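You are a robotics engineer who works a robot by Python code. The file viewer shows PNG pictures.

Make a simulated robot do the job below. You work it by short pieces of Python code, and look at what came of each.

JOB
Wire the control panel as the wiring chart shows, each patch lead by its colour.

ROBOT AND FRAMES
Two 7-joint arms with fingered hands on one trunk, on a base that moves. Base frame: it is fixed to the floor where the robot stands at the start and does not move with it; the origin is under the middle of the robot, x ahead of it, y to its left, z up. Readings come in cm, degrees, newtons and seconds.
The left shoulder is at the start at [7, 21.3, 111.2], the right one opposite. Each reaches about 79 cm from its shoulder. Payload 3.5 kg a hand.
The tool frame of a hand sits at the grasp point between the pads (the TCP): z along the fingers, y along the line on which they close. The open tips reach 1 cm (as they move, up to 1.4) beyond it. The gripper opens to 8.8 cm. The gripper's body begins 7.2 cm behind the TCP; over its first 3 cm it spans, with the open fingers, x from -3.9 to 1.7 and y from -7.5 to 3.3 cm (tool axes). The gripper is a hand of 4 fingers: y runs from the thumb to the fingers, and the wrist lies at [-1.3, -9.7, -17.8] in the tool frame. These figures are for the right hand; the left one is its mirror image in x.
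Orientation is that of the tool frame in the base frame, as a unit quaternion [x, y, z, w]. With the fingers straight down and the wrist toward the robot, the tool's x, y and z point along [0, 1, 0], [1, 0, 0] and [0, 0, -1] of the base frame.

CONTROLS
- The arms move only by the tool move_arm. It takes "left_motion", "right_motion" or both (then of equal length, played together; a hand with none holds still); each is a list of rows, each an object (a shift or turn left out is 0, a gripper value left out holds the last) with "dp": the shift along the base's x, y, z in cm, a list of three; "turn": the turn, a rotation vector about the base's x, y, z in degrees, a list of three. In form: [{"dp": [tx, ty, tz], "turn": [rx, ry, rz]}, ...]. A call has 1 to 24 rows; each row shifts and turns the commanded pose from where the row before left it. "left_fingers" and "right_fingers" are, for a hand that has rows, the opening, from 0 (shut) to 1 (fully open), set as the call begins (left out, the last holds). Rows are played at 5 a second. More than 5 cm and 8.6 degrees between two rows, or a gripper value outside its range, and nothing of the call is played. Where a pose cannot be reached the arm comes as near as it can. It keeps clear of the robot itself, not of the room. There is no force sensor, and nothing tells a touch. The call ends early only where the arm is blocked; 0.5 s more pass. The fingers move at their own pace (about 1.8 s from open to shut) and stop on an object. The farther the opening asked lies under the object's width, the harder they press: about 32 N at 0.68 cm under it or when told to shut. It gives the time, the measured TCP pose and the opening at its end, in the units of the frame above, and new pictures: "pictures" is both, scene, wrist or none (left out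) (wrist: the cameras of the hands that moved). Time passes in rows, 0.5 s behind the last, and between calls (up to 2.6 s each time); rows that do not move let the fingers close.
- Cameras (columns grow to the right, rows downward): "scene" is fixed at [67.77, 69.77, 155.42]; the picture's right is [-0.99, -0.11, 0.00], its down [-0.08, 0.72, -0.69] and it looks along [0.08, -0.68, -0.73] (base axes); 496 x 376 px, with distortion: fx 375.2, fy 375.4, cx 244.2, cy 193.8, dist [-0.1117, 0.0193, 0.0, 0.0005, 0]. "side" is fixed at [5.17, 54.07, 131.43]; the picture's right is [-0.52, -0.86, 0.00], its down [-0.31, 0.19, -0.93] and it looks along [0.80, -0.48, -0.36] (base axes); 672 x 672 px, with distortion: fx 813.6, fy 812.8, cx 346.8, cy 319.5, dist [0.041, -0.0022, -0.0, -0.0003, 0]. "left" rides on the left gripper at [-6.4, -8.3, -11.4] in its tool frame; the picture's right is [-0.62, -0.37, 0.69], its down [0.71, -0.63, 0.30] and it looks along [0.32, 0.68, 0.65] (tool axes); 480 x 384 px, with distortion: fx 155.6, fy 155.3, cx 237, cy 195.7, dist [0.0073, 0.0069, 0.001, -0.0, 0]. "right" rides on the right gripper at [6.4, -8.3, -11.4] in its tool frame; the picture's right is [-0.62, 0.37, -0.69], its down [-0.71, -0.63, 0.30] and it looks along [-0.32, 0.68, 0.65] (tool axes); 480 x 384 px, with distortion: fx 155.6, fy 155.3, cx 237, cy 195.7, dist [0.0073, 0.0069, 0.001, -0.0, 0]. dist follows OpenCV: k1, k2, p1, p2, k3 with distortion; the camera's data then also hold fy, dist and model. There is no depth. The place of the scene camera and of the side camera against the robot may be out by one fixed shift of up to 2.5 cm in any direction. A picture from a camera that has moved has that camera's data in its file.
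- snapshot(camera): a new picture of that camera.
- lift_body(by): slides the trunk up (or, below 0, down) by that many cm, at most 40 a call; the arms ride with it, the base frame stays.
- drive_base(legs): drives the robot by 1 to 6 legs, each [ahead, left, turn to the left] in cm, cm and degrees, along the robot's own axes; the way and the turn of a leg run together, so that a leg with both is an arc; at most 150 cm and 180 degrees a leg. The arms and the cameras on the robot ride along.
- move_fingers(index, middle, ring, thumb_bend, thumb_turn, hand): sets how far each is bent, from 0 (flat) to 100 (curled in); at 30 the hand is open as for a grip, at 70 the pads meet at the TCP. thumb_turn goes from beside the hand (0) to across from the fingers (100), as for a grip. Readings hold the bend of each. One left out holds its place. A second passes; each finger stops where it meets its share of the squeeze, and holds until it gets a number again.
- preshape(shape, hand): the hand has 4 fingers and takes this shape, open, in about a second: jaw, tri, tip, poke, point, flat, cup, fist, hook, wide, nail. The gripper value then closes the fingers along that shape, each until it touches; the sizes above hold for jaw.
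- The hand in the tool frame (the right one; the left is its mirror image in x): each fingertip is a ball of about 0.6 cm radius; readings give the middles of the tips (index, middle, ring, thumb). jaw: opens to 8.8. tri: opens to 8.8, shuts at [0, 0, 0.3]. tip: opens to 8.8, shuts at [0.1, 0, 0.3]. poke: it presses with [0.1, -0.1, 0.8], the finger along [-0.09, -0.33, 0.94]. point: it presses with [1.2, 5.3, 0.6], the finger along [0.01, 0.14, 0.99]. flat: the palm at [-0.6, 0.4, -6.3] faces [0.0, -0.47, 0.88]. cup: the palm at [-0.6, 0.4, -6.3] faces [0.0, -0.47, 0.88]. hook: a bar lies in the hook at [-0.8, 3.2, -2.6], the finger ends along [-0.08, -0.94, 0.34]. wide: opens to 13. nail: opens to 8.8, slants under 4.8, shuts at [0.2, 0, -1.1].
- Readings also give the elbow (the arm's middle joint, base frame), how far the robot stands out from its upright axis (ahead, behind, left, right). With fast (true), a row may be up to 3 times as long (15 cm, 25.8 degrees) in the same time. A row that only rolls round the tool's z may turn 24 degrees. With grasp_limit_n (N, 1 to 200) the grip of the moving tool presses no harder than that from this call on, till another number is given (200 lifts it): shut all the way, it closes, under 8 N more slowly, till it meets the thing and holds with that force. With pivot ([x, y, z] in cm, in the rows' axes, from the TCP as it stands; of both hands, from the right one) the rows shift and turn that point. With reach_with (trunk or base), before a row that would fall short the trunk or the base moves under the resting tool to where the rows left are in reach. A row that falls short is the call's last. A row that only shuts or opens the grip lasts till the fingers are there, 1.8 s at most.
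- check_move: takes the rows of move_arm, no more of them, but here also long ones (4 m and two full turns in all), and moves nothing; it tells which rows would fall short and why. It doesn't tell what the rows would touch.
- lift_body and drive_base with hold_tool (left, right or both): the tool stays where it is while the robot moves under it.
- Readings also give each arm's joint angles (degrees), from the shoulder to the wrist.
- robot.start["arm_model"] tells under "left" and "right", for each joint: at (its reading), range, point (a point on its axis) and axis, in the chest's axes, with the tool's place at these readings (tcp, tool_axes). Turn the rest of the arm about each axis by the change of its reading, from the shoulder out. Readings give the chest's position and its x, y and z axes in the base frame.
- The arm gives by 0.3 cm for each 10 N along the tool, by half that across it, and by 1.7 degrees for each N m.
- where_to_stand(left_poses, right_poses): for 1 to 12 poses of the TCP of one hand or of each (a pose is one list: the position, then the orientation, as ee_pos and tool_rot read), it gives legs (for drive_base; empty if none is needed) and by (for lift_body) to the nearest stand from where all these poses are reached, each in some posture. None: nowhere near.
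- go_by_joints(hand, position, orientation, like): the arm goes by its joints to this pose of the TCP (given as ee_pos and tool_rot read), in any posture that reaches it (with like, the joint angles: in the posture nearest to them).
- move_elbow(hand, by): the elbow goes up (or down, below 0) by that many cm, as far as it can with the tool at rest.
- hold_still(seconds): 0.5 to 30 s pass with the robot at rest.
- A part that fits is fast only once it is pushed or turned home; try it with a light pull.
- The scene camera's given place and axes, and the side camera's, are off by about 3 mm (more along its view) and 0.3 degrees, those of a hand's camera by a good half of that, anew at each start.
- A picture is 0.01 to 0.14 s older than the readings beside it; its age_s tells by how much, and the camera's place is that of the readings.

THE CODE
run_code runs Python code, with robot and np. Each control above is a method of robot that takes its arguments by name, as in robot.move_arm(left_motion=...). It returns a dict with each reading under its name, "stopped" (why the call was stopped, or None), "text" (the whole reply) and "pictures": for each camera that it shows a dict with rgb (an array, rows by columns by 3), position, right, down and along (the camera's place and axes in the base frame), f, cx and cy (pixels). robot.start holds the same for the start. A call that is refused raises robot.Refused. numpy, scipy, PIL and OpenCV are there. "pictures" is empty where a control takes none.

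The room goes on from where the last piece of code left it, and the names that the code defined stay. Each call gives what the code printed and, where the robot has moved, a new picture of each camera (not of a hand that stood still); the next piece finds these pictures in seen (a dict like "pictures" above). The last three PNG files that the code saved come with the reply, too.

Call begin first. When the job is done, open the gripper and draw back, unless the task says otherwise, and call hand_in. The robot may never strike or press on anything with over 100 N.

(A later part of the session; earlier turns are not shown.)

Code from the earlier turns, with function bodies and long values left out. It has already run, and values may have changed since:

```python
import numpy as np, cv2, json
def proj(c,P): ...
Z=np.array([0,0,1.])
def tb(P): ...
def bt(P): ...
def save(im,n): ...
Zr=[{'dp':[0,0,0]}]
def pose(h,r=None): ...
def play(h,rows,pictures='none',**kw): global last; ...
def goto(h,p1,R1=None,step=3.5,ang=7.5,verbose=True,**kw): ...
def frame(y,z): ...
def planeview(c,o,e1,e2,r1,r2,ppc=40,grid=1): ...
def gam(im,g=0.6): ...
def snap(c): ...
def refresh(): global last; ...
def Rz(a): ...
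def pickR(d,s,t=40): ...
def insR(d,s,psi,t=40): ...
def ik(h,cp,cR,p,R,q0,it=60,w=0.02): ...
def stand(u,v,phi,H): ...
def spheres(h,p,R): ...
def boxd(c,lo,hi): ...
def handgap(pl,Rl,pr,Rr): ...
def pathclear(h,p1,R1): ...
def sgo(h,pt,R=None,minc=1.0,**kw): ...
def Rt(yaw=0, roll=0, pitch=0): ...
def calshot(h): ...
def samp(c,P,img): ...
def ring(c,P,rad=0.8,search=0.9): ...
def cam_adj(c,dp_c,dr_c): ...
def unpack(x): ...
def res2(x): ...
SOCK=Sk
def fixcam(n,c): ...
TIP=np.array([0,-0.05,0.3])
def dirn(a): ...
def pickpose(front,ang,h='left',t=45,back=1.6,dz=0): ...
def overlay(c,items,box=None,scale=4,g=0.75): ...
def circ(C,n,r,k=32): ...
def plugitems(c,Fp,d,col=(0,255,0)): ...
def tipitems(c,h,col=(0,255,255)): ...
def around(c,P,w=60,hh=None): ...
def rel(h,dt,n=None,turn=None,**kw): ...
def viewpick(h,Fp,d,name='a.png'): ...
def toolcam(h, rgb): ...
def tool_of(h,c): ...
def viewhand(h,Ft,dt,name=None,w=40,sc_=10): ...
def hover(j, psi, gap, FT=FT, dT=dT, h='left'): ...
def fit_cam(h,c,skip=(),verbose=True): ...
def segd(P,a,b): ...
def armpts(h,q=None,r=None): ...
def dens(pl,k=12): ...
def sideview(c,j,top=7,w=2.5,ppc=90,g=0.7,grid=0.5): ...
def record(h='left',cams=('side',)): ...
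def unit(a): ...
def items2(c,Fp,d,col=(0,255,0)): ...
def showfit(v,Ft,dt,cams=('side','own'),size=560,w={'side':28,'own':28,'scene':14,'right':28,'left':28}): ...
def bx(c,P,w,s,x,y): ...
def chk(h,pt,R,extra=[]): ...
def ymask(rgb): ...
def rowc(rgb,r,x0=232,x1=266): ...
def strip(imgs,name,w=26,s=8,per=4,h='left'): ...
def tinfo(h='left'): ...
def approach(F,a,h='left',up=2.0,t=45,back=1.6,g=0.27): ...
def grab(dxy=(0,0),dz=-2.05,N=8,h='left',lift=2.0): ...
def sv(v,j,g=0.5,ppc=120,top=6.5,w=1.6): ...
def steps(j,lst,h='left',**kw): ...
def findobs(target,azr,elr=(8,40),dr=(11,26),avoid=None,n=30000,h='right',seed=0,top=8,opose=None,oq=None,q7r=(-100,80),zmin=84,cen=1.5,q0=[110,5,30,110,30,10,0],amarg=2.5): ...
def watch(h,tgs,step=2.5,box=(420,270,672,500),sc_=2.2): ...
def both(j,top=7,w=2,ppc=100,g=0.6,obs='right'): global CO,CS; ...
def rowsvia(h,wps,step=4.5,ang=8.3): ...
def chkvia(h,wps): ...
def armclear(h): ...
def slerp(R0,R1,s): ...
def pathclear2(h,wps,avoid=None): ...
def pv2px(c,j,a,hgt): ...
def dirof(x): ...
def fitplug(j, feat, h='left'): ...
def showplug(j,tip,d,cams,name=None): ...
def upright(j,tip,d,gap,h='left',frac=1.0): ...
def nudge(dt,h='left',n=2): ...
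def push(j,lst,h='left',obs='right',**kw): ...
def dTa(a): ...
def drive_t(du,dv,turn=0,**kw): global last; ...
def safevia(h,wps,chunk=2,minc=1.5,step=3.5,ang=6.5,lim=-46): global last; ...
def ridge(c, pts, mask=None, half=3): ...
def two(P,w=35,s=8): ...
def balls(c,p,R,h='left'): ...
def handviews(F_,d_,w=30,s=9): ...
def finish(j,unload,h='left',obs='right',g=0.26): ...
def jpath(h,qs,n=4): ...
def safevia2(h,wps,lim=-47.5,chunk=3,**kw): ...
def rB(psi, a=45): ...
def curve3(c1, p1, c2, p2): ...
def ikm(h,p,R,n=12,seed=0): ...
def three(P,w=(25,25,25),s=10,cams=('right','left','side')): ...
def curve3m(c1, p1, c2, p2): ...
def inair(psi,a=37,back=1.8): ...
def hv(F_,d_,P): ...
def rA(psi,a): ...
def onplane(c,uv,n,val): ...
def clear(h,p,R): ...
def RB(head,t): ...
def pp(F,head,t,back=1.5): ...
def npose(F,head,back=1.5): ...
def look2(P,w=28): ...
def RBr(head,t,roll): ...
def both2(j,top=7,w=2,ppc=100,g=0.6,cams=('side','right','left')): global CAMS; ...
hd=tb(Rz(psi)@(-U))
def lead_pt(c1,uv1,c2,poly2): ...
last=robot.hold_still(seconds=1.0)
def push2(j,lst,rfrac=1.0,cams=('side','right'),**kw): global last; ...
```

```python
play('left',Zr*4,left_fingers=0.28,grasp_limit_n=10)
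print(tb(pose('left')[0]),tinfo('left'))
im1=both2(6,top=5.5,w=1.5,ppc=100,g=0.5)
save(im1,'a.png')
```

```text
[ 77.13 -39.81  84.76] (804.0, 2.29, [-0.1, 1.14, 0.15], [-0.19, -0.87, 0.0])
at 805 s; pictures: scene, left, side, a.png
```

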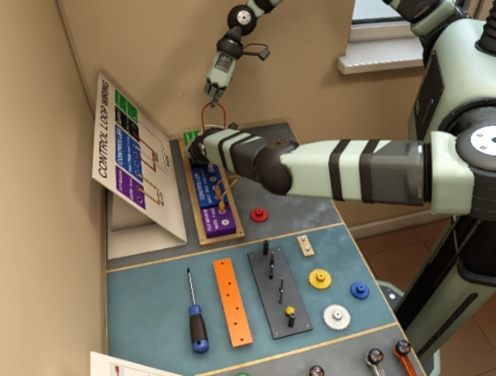

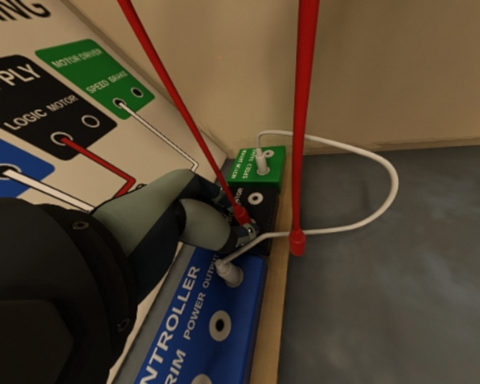

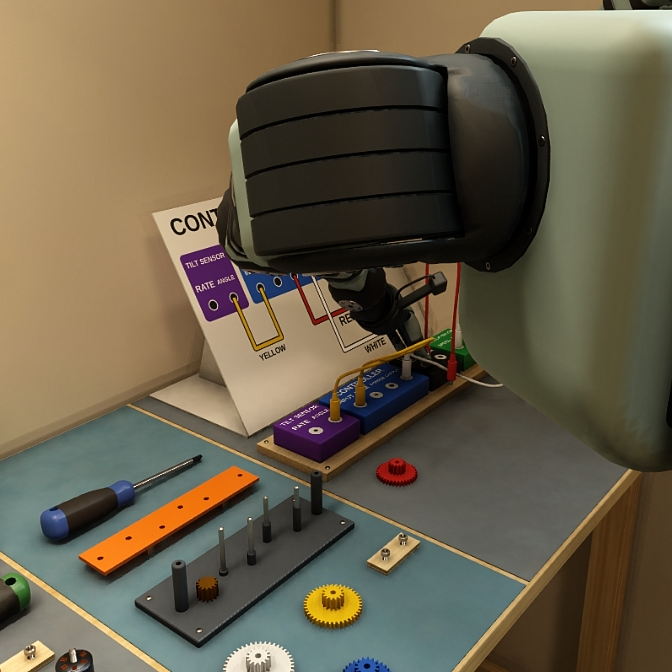

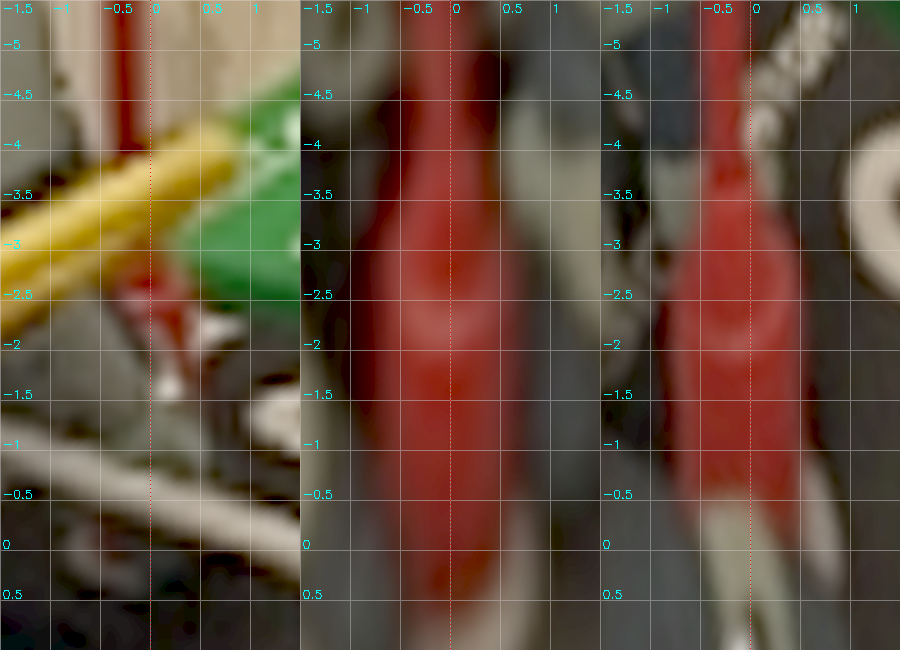

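```python
nudge([0,0,1.0]);print(tinfo('left'))
nudge(-hd*2.2+[0,0,1.5],n=3)
print(tb(pose('left')[0]),tinfo('left'))
im1=both2(6,top=5.5,w=1.5,ppc=100,g=0.5)
cs=CAMS['side']
im2=np.hstack([sideview(cs,j,top=5.5,w=1.5,ppc=100,g=0.5)[0] for j in (5,2)])
save(np.hstack([im1,im2]),'a.png')
```

```text
(809.4, 2.47, [-0.09, 1.82, 0.32], [0.02, -1.74, 0.2])
[ 78.68 -38.41  87.  ] (810.6, 2.64, [-0.09, 1.82, 0.32], [0.03, -1.89, 0.19])
at 812 s; pictures: scene, left, side, a.png
```

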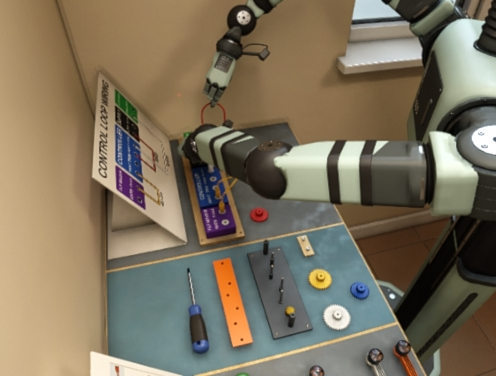

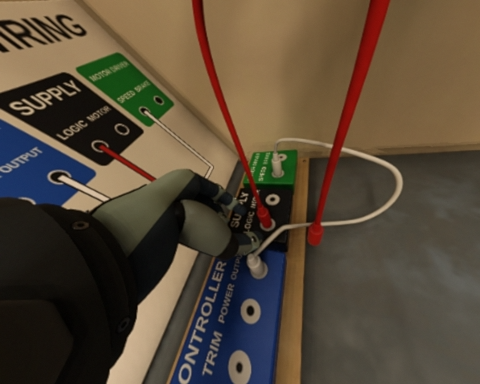

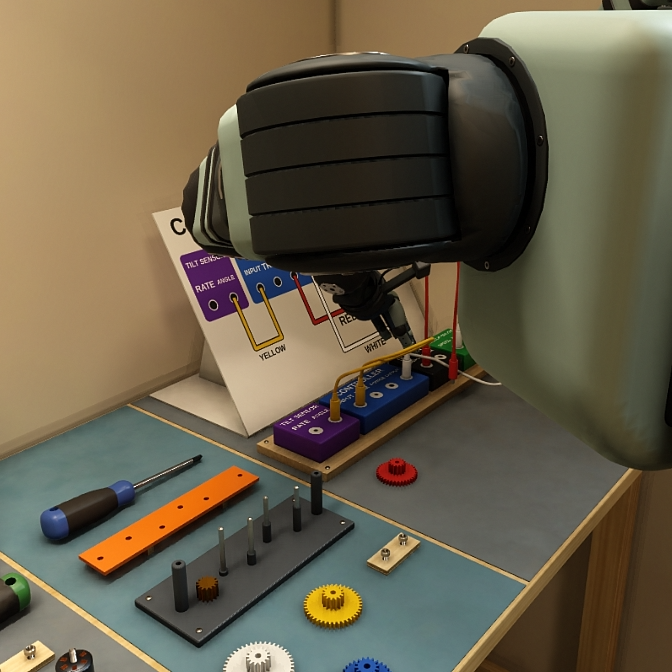

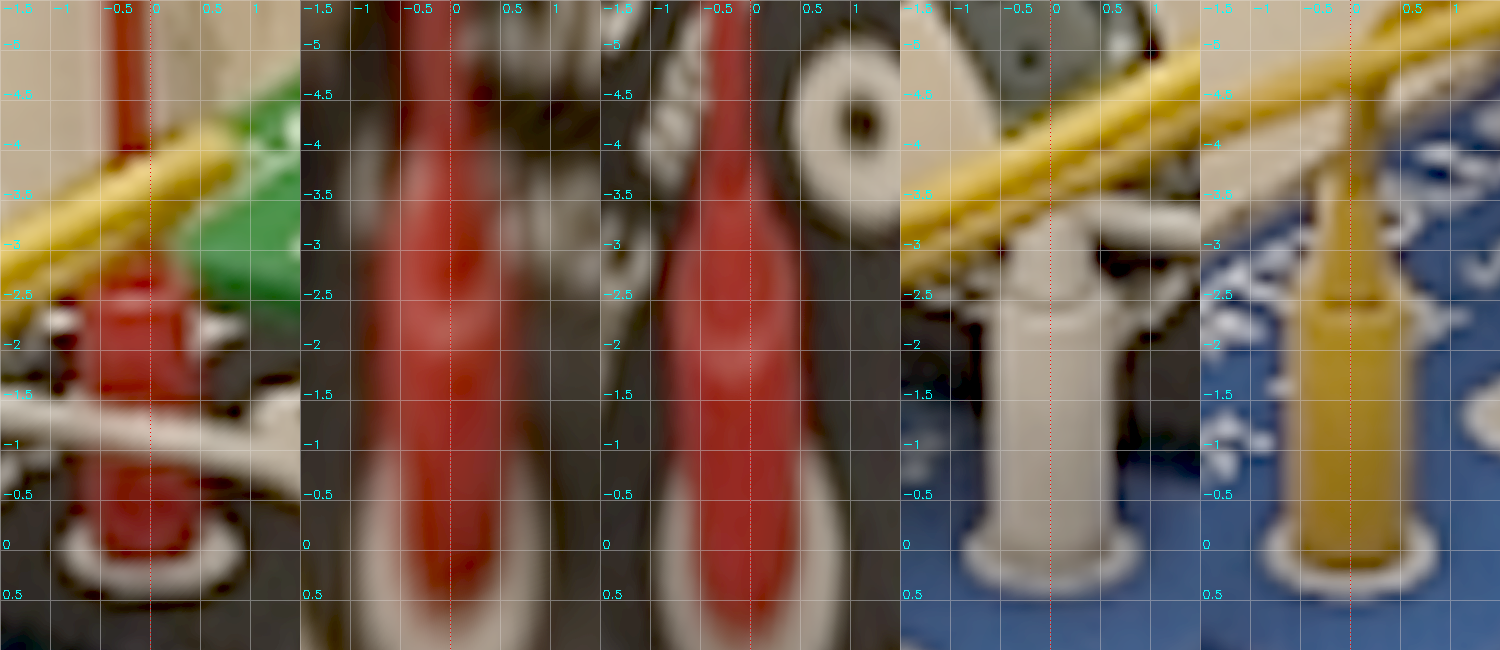

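```python
a=35;d_=dTa(a);F_=TIP+2.0*d_;psi=40
ph,Rh=hover(6,psi,-0.95+0.13,F_,d_);lean=np.array([0.1,0.03,0])
print(ph,chkvia('left',[(ph+lean-hd*2.2+[0,0,0.8],Rh),(ph+lean,Rh),(ph+[0,0,-1.5],Rh)]))
goto('left',bt(ph+lean-hd*2.2+[0,0,0.9]),Rh,step=1.0);play('left',Zr)
cl=fit_cam('left',snap('left'),skip=(1,2,5,6,8));pt_,Rt_=tool_of('left',cl);corr=tb(pt_)-tb(pose('left')[0]);print(corr)
tgt=ph+lean-corr*0.7-hd*0.05
goto('left',bt(tgt+[0,0,0.3]),Rh,step=0.8);play('left',Zr)
e=tgt-tb(pose('left')[0]);nudge(e);print(e)
save(both2(6,top=5.5,w=2.2,ppc=90,g=0.5),'a.png')
save(hv(F_,d_,SOCK[6]+2*Z),'b.png')
print(tb(pose('left')[0]),tinfo('left'))
```

```text
[ 77.45 -39.85  86.26] every row is in reach
left at [ 79.37 -38.33  87.14] err [-0.14 -0.07  0.02] [-0.13  0.32  0.13] q [73.8, 3.0, 77.9, 45.4, 21.6, -8.8, -52.7] elbow [ 71.29   1.14 113.93] gap 2.64
left sockets [4, 7] corr [ 0.01 -0.04  0.09  0.02  0.04  0.05] cost 0.9
[-0.04  0.13  0.09]
left at [ 77.51 -39.93  86.49] err [0.1  0.05 0.01] [ 0.05 -0.23 -0.46] q [72.6, -0.5, 77.6, 42.7, 20.8, -8.0, -51.5] elbow [ 70.02  -0.41 113.44] gap 2.64
[ 0.06  0.02 -0.32]
[ 77.67 -39.89  86.27] (819.0, 2.64, [-0.09, 1.82, 0.32], [0.03, -1.89, 0.19])
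at 820 s; pictures: scene, left, side, a.png, b.png
```

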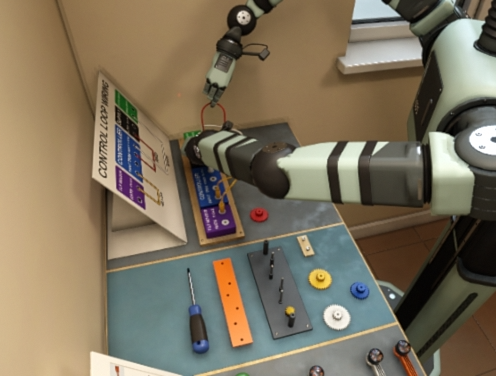

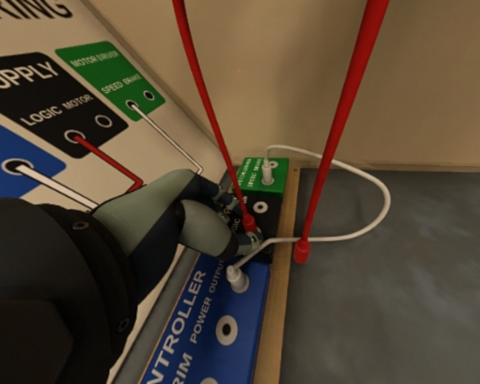

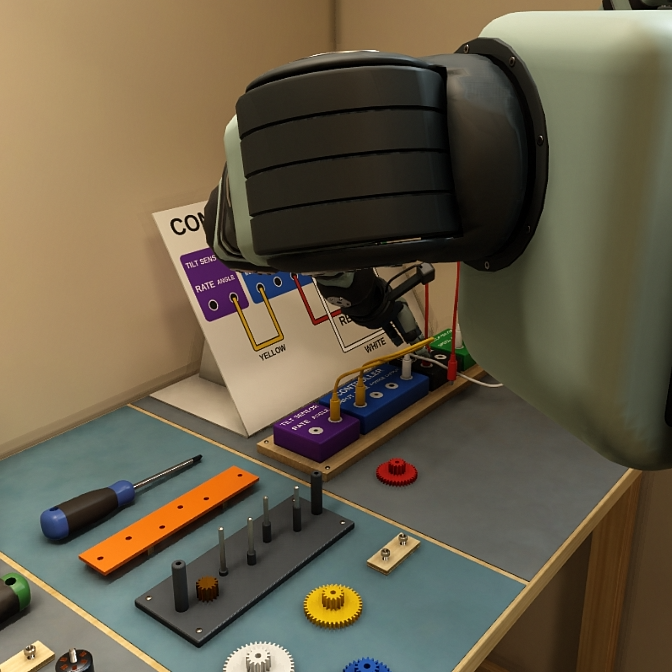

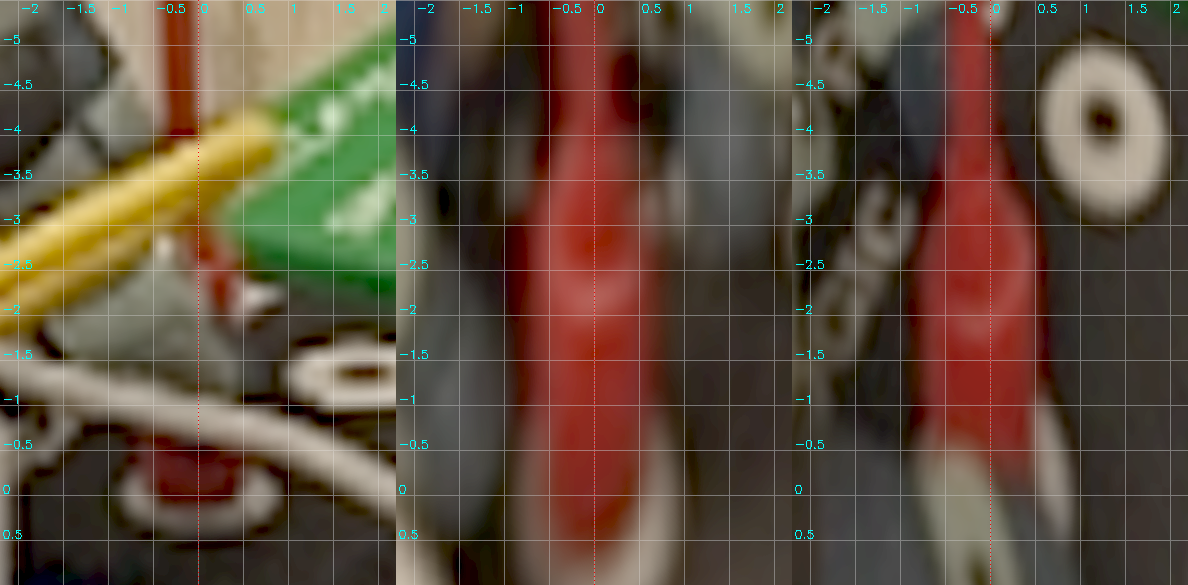

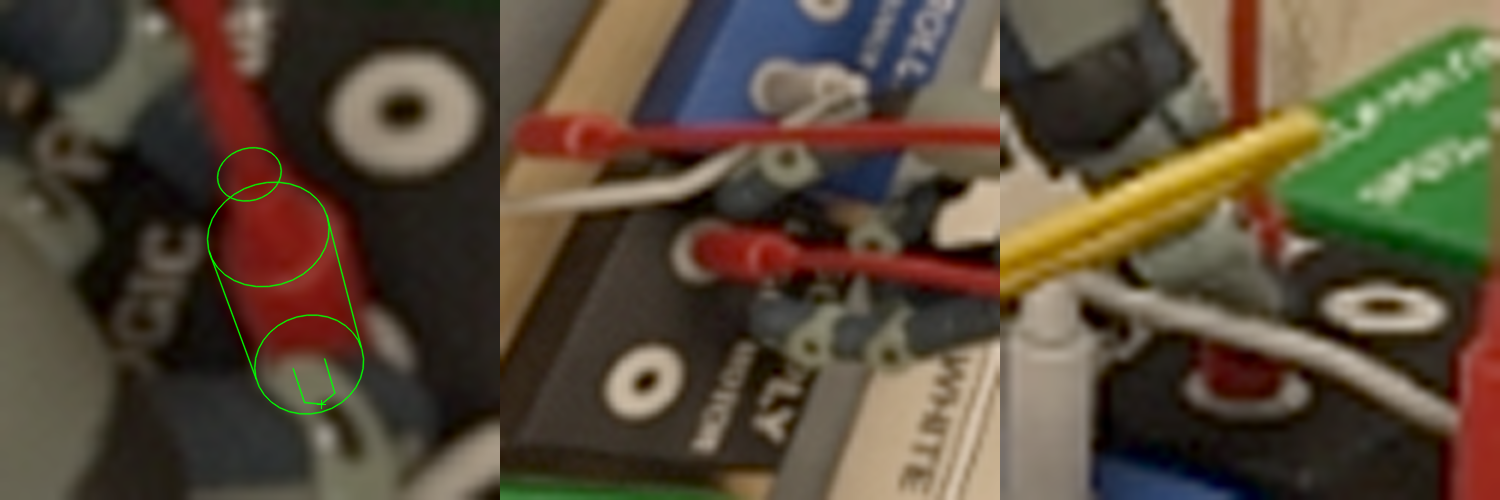

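```python
nudge(hd*0.05)
play('left',Zr*4,left_fingers=0,grasp_limit_n=12);print(tinfo('left'))
play('left',Zr*2);print(tinfo('left'))
save(hv(F_,d_,SOCK[6]+2*Z),'b.png')
push2(6,[[-0.03,0,-0.2]],rfrac=0,grasp_limit_n=16,left_fingers=0,cams=('side','right','left'))
```

```text
(823.6, 0.92, [-0.11, 0.86, 0.3], [0.02, -1.13, 0.15])
(824.3, 0.92, [-0.11, 0.86, 0.3], [0.02, -1.13, 0.15])
[-0.03, 0, -0.2] [ 77.57 -39.96  86.23] (825.2, 0.75, [-0.11, 0.86, 0.3], [-0.06, -0.94, 0.19]) 0.0
at 825 s; pictures: scene, left, side, b.png, a.png
```

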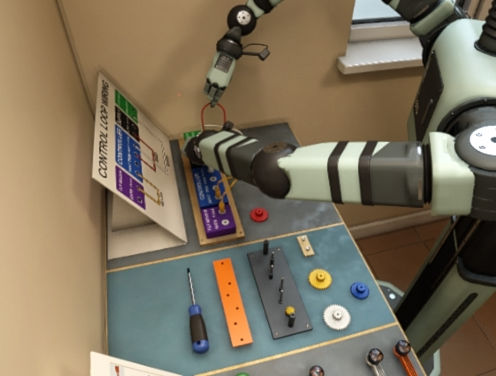

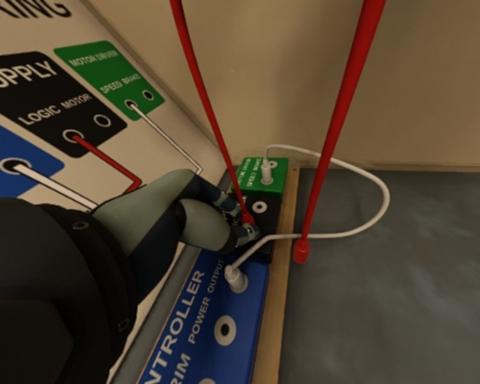

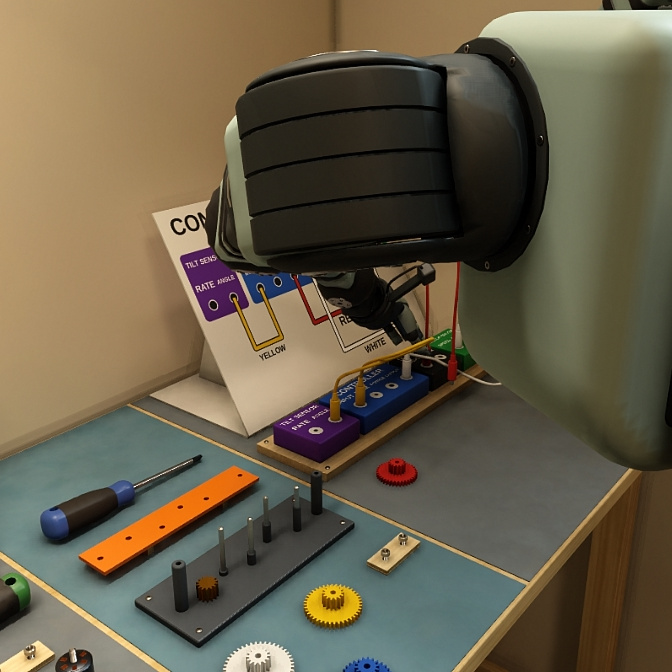

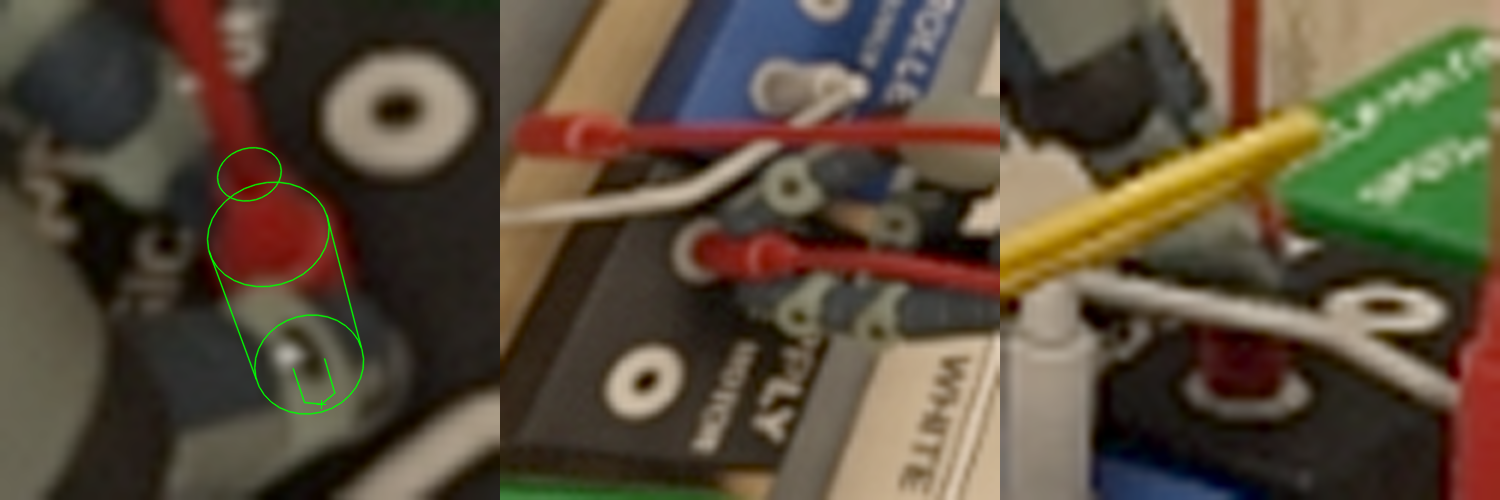

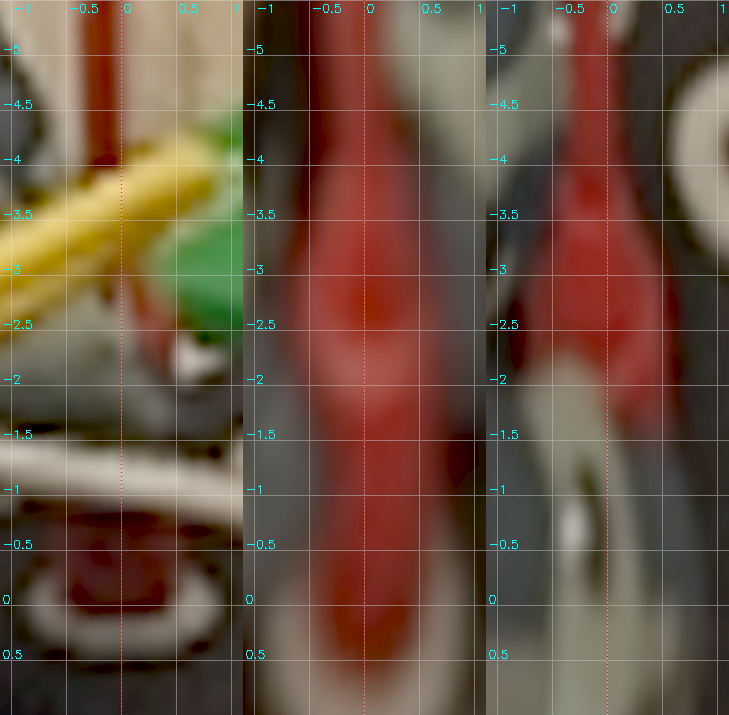

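```python
def edge(j,c=None,show=False):
    # height (negative = below the socket centre) of the plug's lower outline against the ring, in the side view
    c=CAMS['side'] if c is None else c
    los=SOCK[j]-c['position'];los[2]=0;los/=np.linalg.norm(los);e1=np.cross(los,Z)
    hs=np.arange(0.4,-0.7,-0.05);out=[]
    im=c['rgb'].astype(np.float32)
    for hh in hs:
        uv=proj(c,np.array([SOCK[j]+e1*x+Z*hh for x in np.linspace(-.25,.25,7)]))
        out.append(np.mean([cv2.getRectSubPix(im,(1,1),(float(u),float(v)))[0,0] for u,v in uv],0))
    return hs,np.array(out)
def pe(j):
    hs,o=edge(j);print(j,np.round(o[:,2]).astype(int).tolist())
print(np.round(edge(6)[0],2).tolist())
for j in (1,2,6): pe(j)
ims=[]
for st in ([-0.07,0.0,-0.25],[-0.03,0.03,-0.25]):
    play('left',[{'dp':(bt(st)/2).tolist()}]*2+Zr,grasp_limit_n=18,left_fingers=0)
    ims.append(both2(6,top=5.5,w=1.1,ppc=110,g=0.5));print(tb(pose('left')[0]),tinfo('left'));pe(6)
save(np.hstack(ims),'a.png')
```

```text
[0.4, 0.35, 0.3, 0.25, 0.2, 0.15, 0.1, 0.05, 0.0, -0.05, -0.1, -0.15, -0.2, -0.25, -0.3, -0.35, -0.4, -0.45, -0.5, -0.55, -0.6, -0.65]
1 [3, 4, 4, 5, 5, 5, 6, 6, 6, 7, 10, 13, 26, 53, 80, 83, 75, 67, 59, 50, 45, 49]
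2 [3, 4, 4, 4, 4, 5, 6, 6, 6, 5, 4, 3, 23, 54, 84, 81, 74, 67, 63, 59, 57, 61]
6 [1, 1, 1, 2, 1, 1, 1, 0, 0, 0, 8, 19, 31, 31, 27, 23, 17, 10, 3, 1, 1, 2]
[ 77.5  -39.93  86.11] (826.1, 0.73, [-0.11, 0.86, 0.3], [-0.06, -0.94, 0.19])
6 [0, 0, 1, 1, 1, 1, 1, 0, 0, 0, 8, 18, 29, 30, 26, 22, 16, 10, 3, 1, 2, 3]
[ 77.61 -39.94  85.97] (827.0, 0.73, [-0.11, 0.86, 0.3], [-0.26, -1.03, 0.26])
6 [0, 0, 0, 0, 1, 1, 1, 1, 1, 0, 7, 16, 25, 27, 25, 22, 17, 10, 3, 0, 1, 2]
at 827 s; pictures: scene, side, a.png
```

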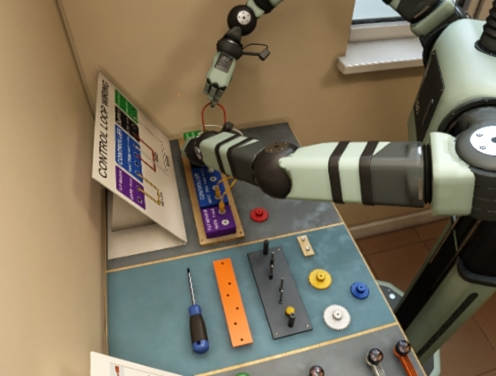

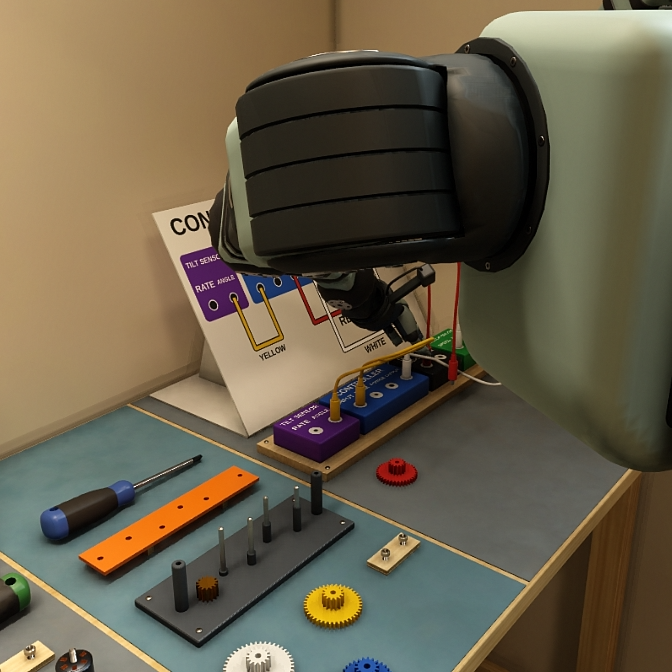

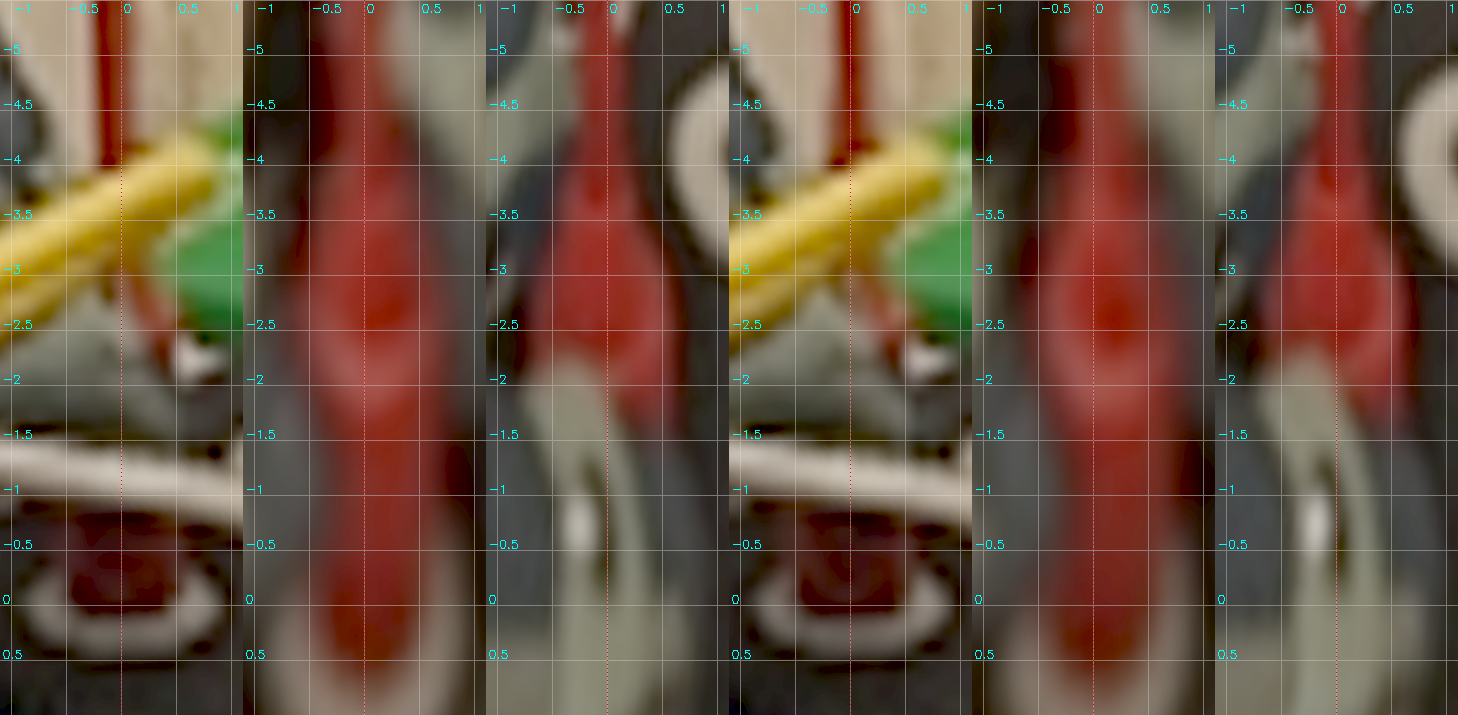

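```python
def edgeh(j):
    hs,o=edge(j);b=o[:,2];k=int(np.argmax(b));half=(b[k]+b[:4].mean())/2
    i=k
    while i>0 and b[i]>half: i-=1
    return round(float(hs[i]+(hs[i+1]-hs[i])*(half-b[i])/(b[i+1]-b[i])),3)
print([edgeh(j) for j in (1,2,6)])
ims=[]
for st in ([0.02,0.07,-0.25],[0.02,0.07,-0.25]):
    play('left',[{'dp':(bt(st)/2).tolist()}]*2+Zr,grasp_limit_n=20,left_fingers=0)
    ims.append(both2(6,top=5.5,w=1.1,ppc=110,g=0.5));print(tb(pose('left')[0]),tinfo('left'),edgeh(6));pe(6)
    if edgeh(6)<-0.2 or last['left_finger_gap']<0.5: break
save(np.hstack(ims),'a.png')
```

```text
[-0.231, -0.233, -0.138]
[ 77.55 -39.84  85.99] (827.6, 0.74, [-0.11, 0.86, 0.3], [-0.26, -1.03, 0.26]) -0.198
6 [1, 1, 1, 1, 1, 1, 1, 0, 0, 0, 3, 8, 12, 16, 19, 22, 18, 10, 3, 1, 1, 2]
[ 77.53 -39.73  85.83] (828.4, 0.78, [-0.19, 0.77, 0.29], [-0.26, -1.03, 0.26]) -0.221
6 [1, 1, 1, 1, 0, 0, 0, 0, 0, 0, 3, 7, 10, 15, 19, 24, 20, 12, 3, 0, 1, 2]
at 828 s; pictures: scene, side, a.png
```

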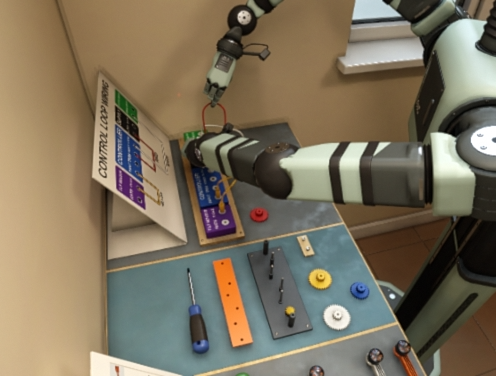

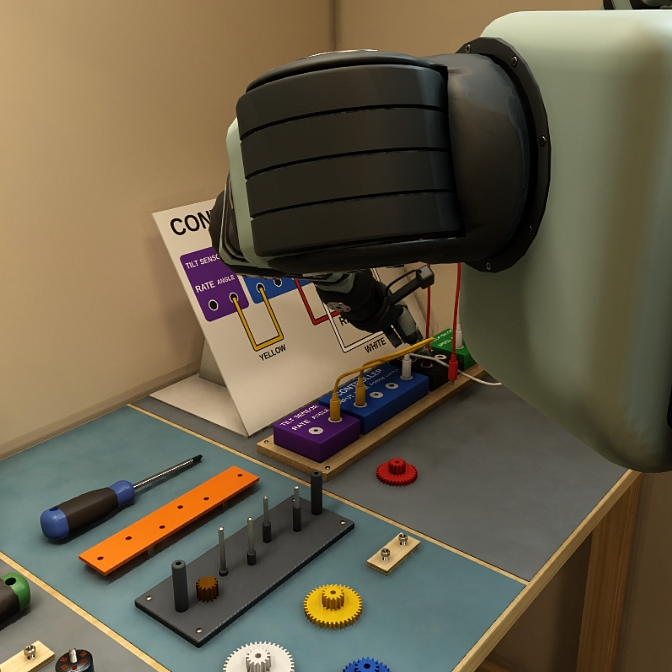

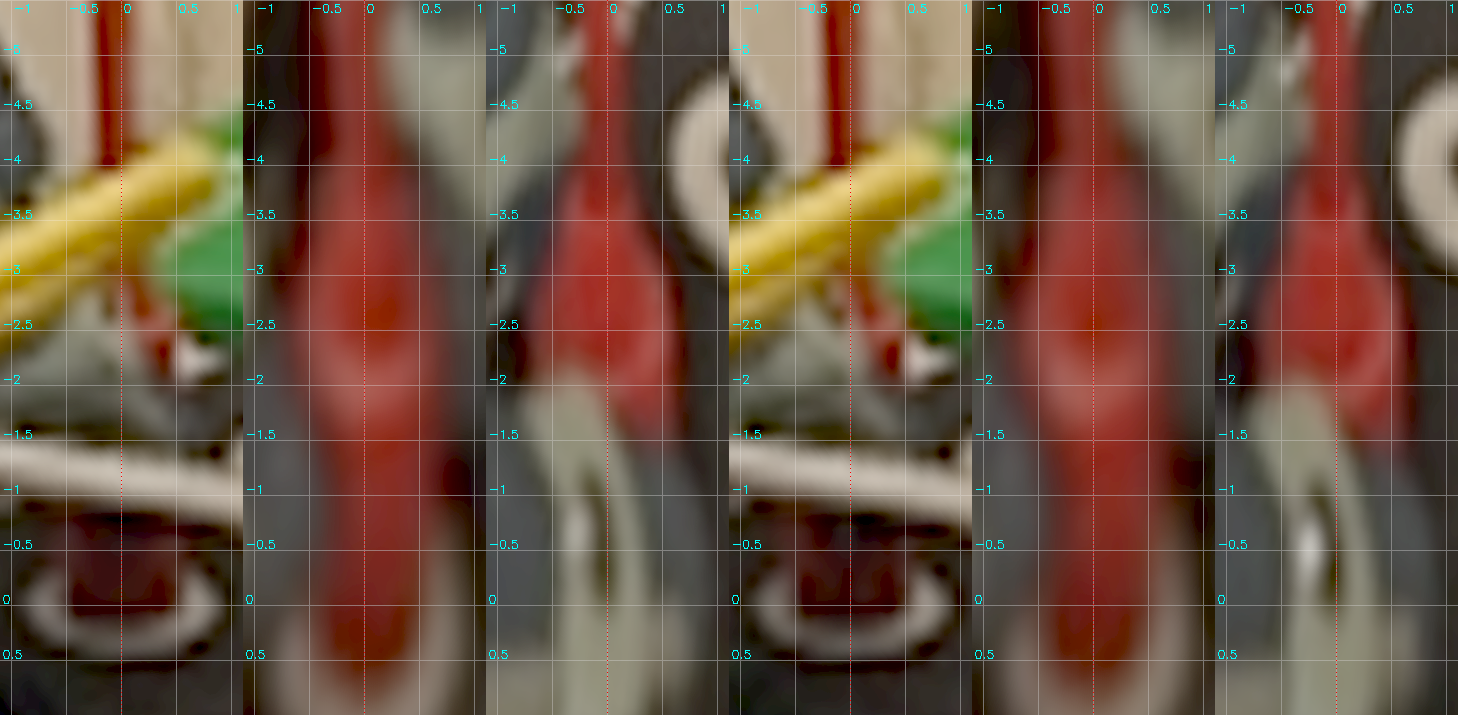

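```python
ims=[]
for st,g in (([-0.02,-0.08,0.4],16),([-0.02,-0.08,0.35],12),([0,-0.03,0.25],10)):
    play('left',[{'dp':(bt(st)/2).tolist()}]*2+Zr,grasp_limit_n=g,left_fingers=0)
    ims.append(both2(6,top=5.5,w=1.1,ppc=110,g=0.5,cams=('side','right')));print(tb(pose('left')[0]),tinfo('left'),edgeh(6));pe(6)
    if edgeh(6)>-0.17: break
save(np.hstack(ims),'a.png')
```

```text
[ 77.64 -39.95  85.89] (829.1, 0.75, [-0.16, 0.77, 0.34], [-0.11, -0.99, 0.16]) -0.234
6 [2, 2, 1, 1, 1, 1, 1, 1, 0, 0, 2, 6, 10, 15, 19, 24, 20, 12, 3, 1, 2, 3]
[ 77.53 -39.94  86.05] (830.0, 0.75, [-0.16, 0.77, 0.34], [0.0, -1.08, 0.2]) -0.235
6 [1, 1, 1, 0, 0, 1, 1, 1, 0, 0, 2, 5, 8, 13, 17, 22, 19, 11, 3, 0, 1, 2]
[ 77.54 -39.97  86.08] (831.0, 0.87, [-0.16, 0.77, 0.34], [0.0, -1.08, 0.2]) -0.226
6 [1, 1, 1, 1, 0, 0, 0, 0, 0, 0, 3, 6, 10, 14, 19, 24, 20, 12, 3, 1, 1, 2]
at 831 s; pictures: scene, side, a.png
```

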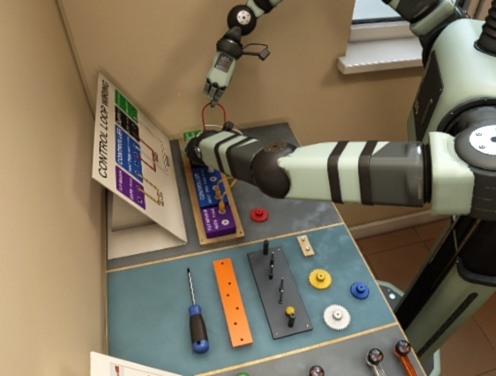

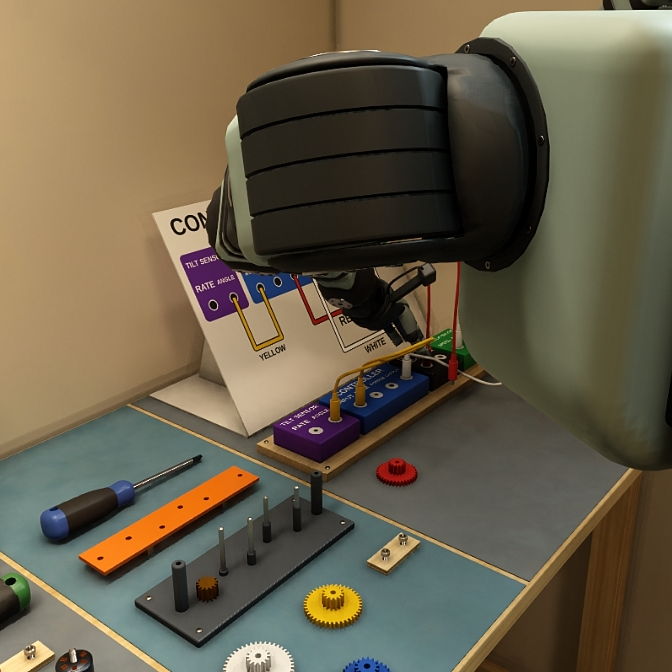

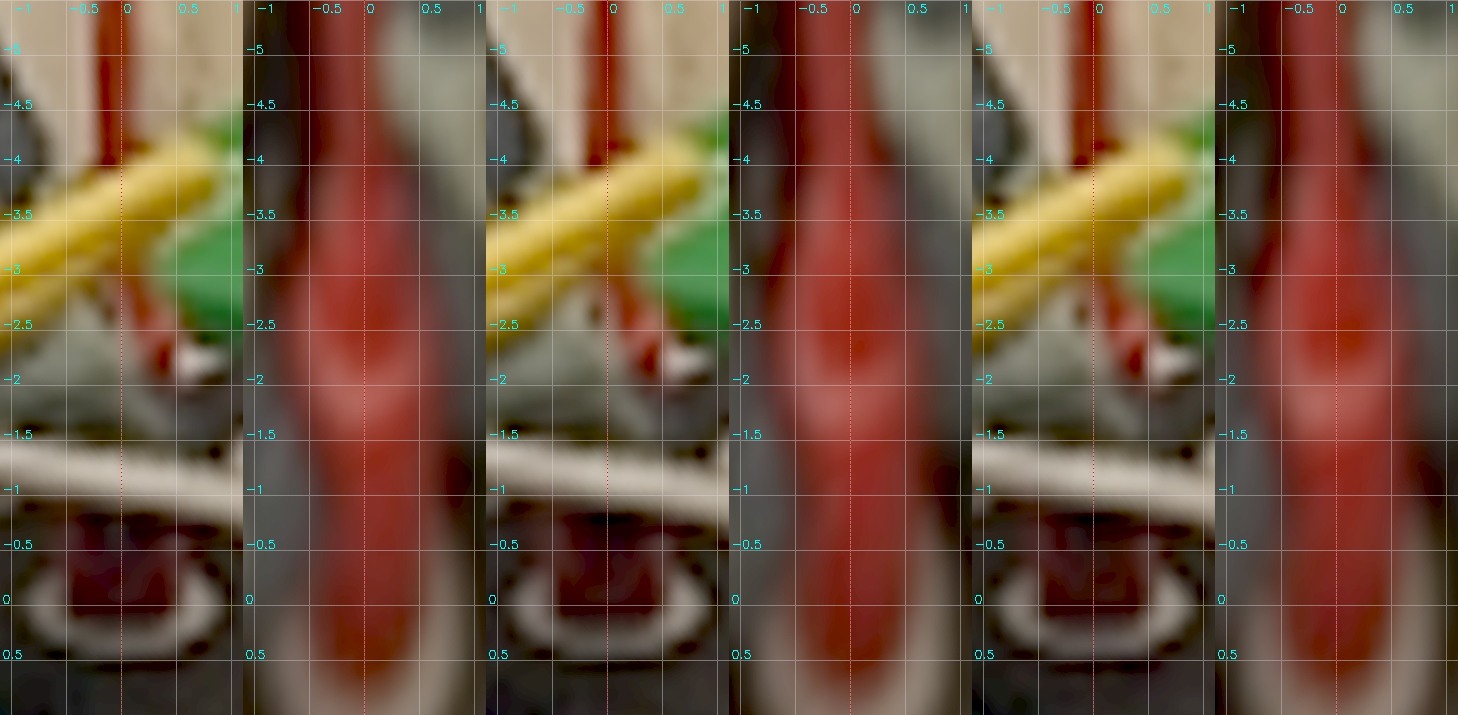

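```python
play('left',[{'dp':[0,0,0.15]}]*2+Zr*2,grasp_limit_n=10,left_fingers=0)
im0=both2(6,top=5.5,w=1.1,ppc=100,g=0.5,cams=('side','right'));print(tb(pose('left')[0]),tinfo('left'),edgeh(6));pe(6)
if edgeh(6)<-0.19:
    play('left',[{'dp':[0,0,-0.28]}]+Zr)
    play('left',Zr*4,left_fingers=0.28);print(tinfo('left'))
    nudge([0,0,0.5]);nudge(-hd*2.5+[0,0,1.5],n=3)
    im1=both2(6,top=5.5,w=1.5,ppc=100,g=0.5);print(edgeh(6));pe(6)
    cs=CAMS['side']
    save(np.hstack([im0,im1,sideview(cs,2,top=5.5,w=1.2,ppc=100,g=0.5)[0]]),'a.png')
else: save(im0,'a.png')
```

```text
[ 77.48 -39.82  86.09] (832.6, 0.8, [-0.16, 0.77, 0.34], [0.0, -1.08, 0.2]) -0.234
6 [1, 1, 1, 1, 1, 1, 0, 0, 0, 0, 3, 6, 10, 15, 20, 25, 22, 13, 4, 1, 2, 3]
(835.6, 2.6, [-0.02, 1.89, 0.28], [-0.04, -1.89, 0.21])
-0.228
6 [3, 4, 5, 6, 6, 6, 5, 4, 3, 2, 6, 14, 21, 29, 38, 46, 39, 23, 7, 2, 4, 6]
at 839 s; pictures: scene, left, side, a.png
```

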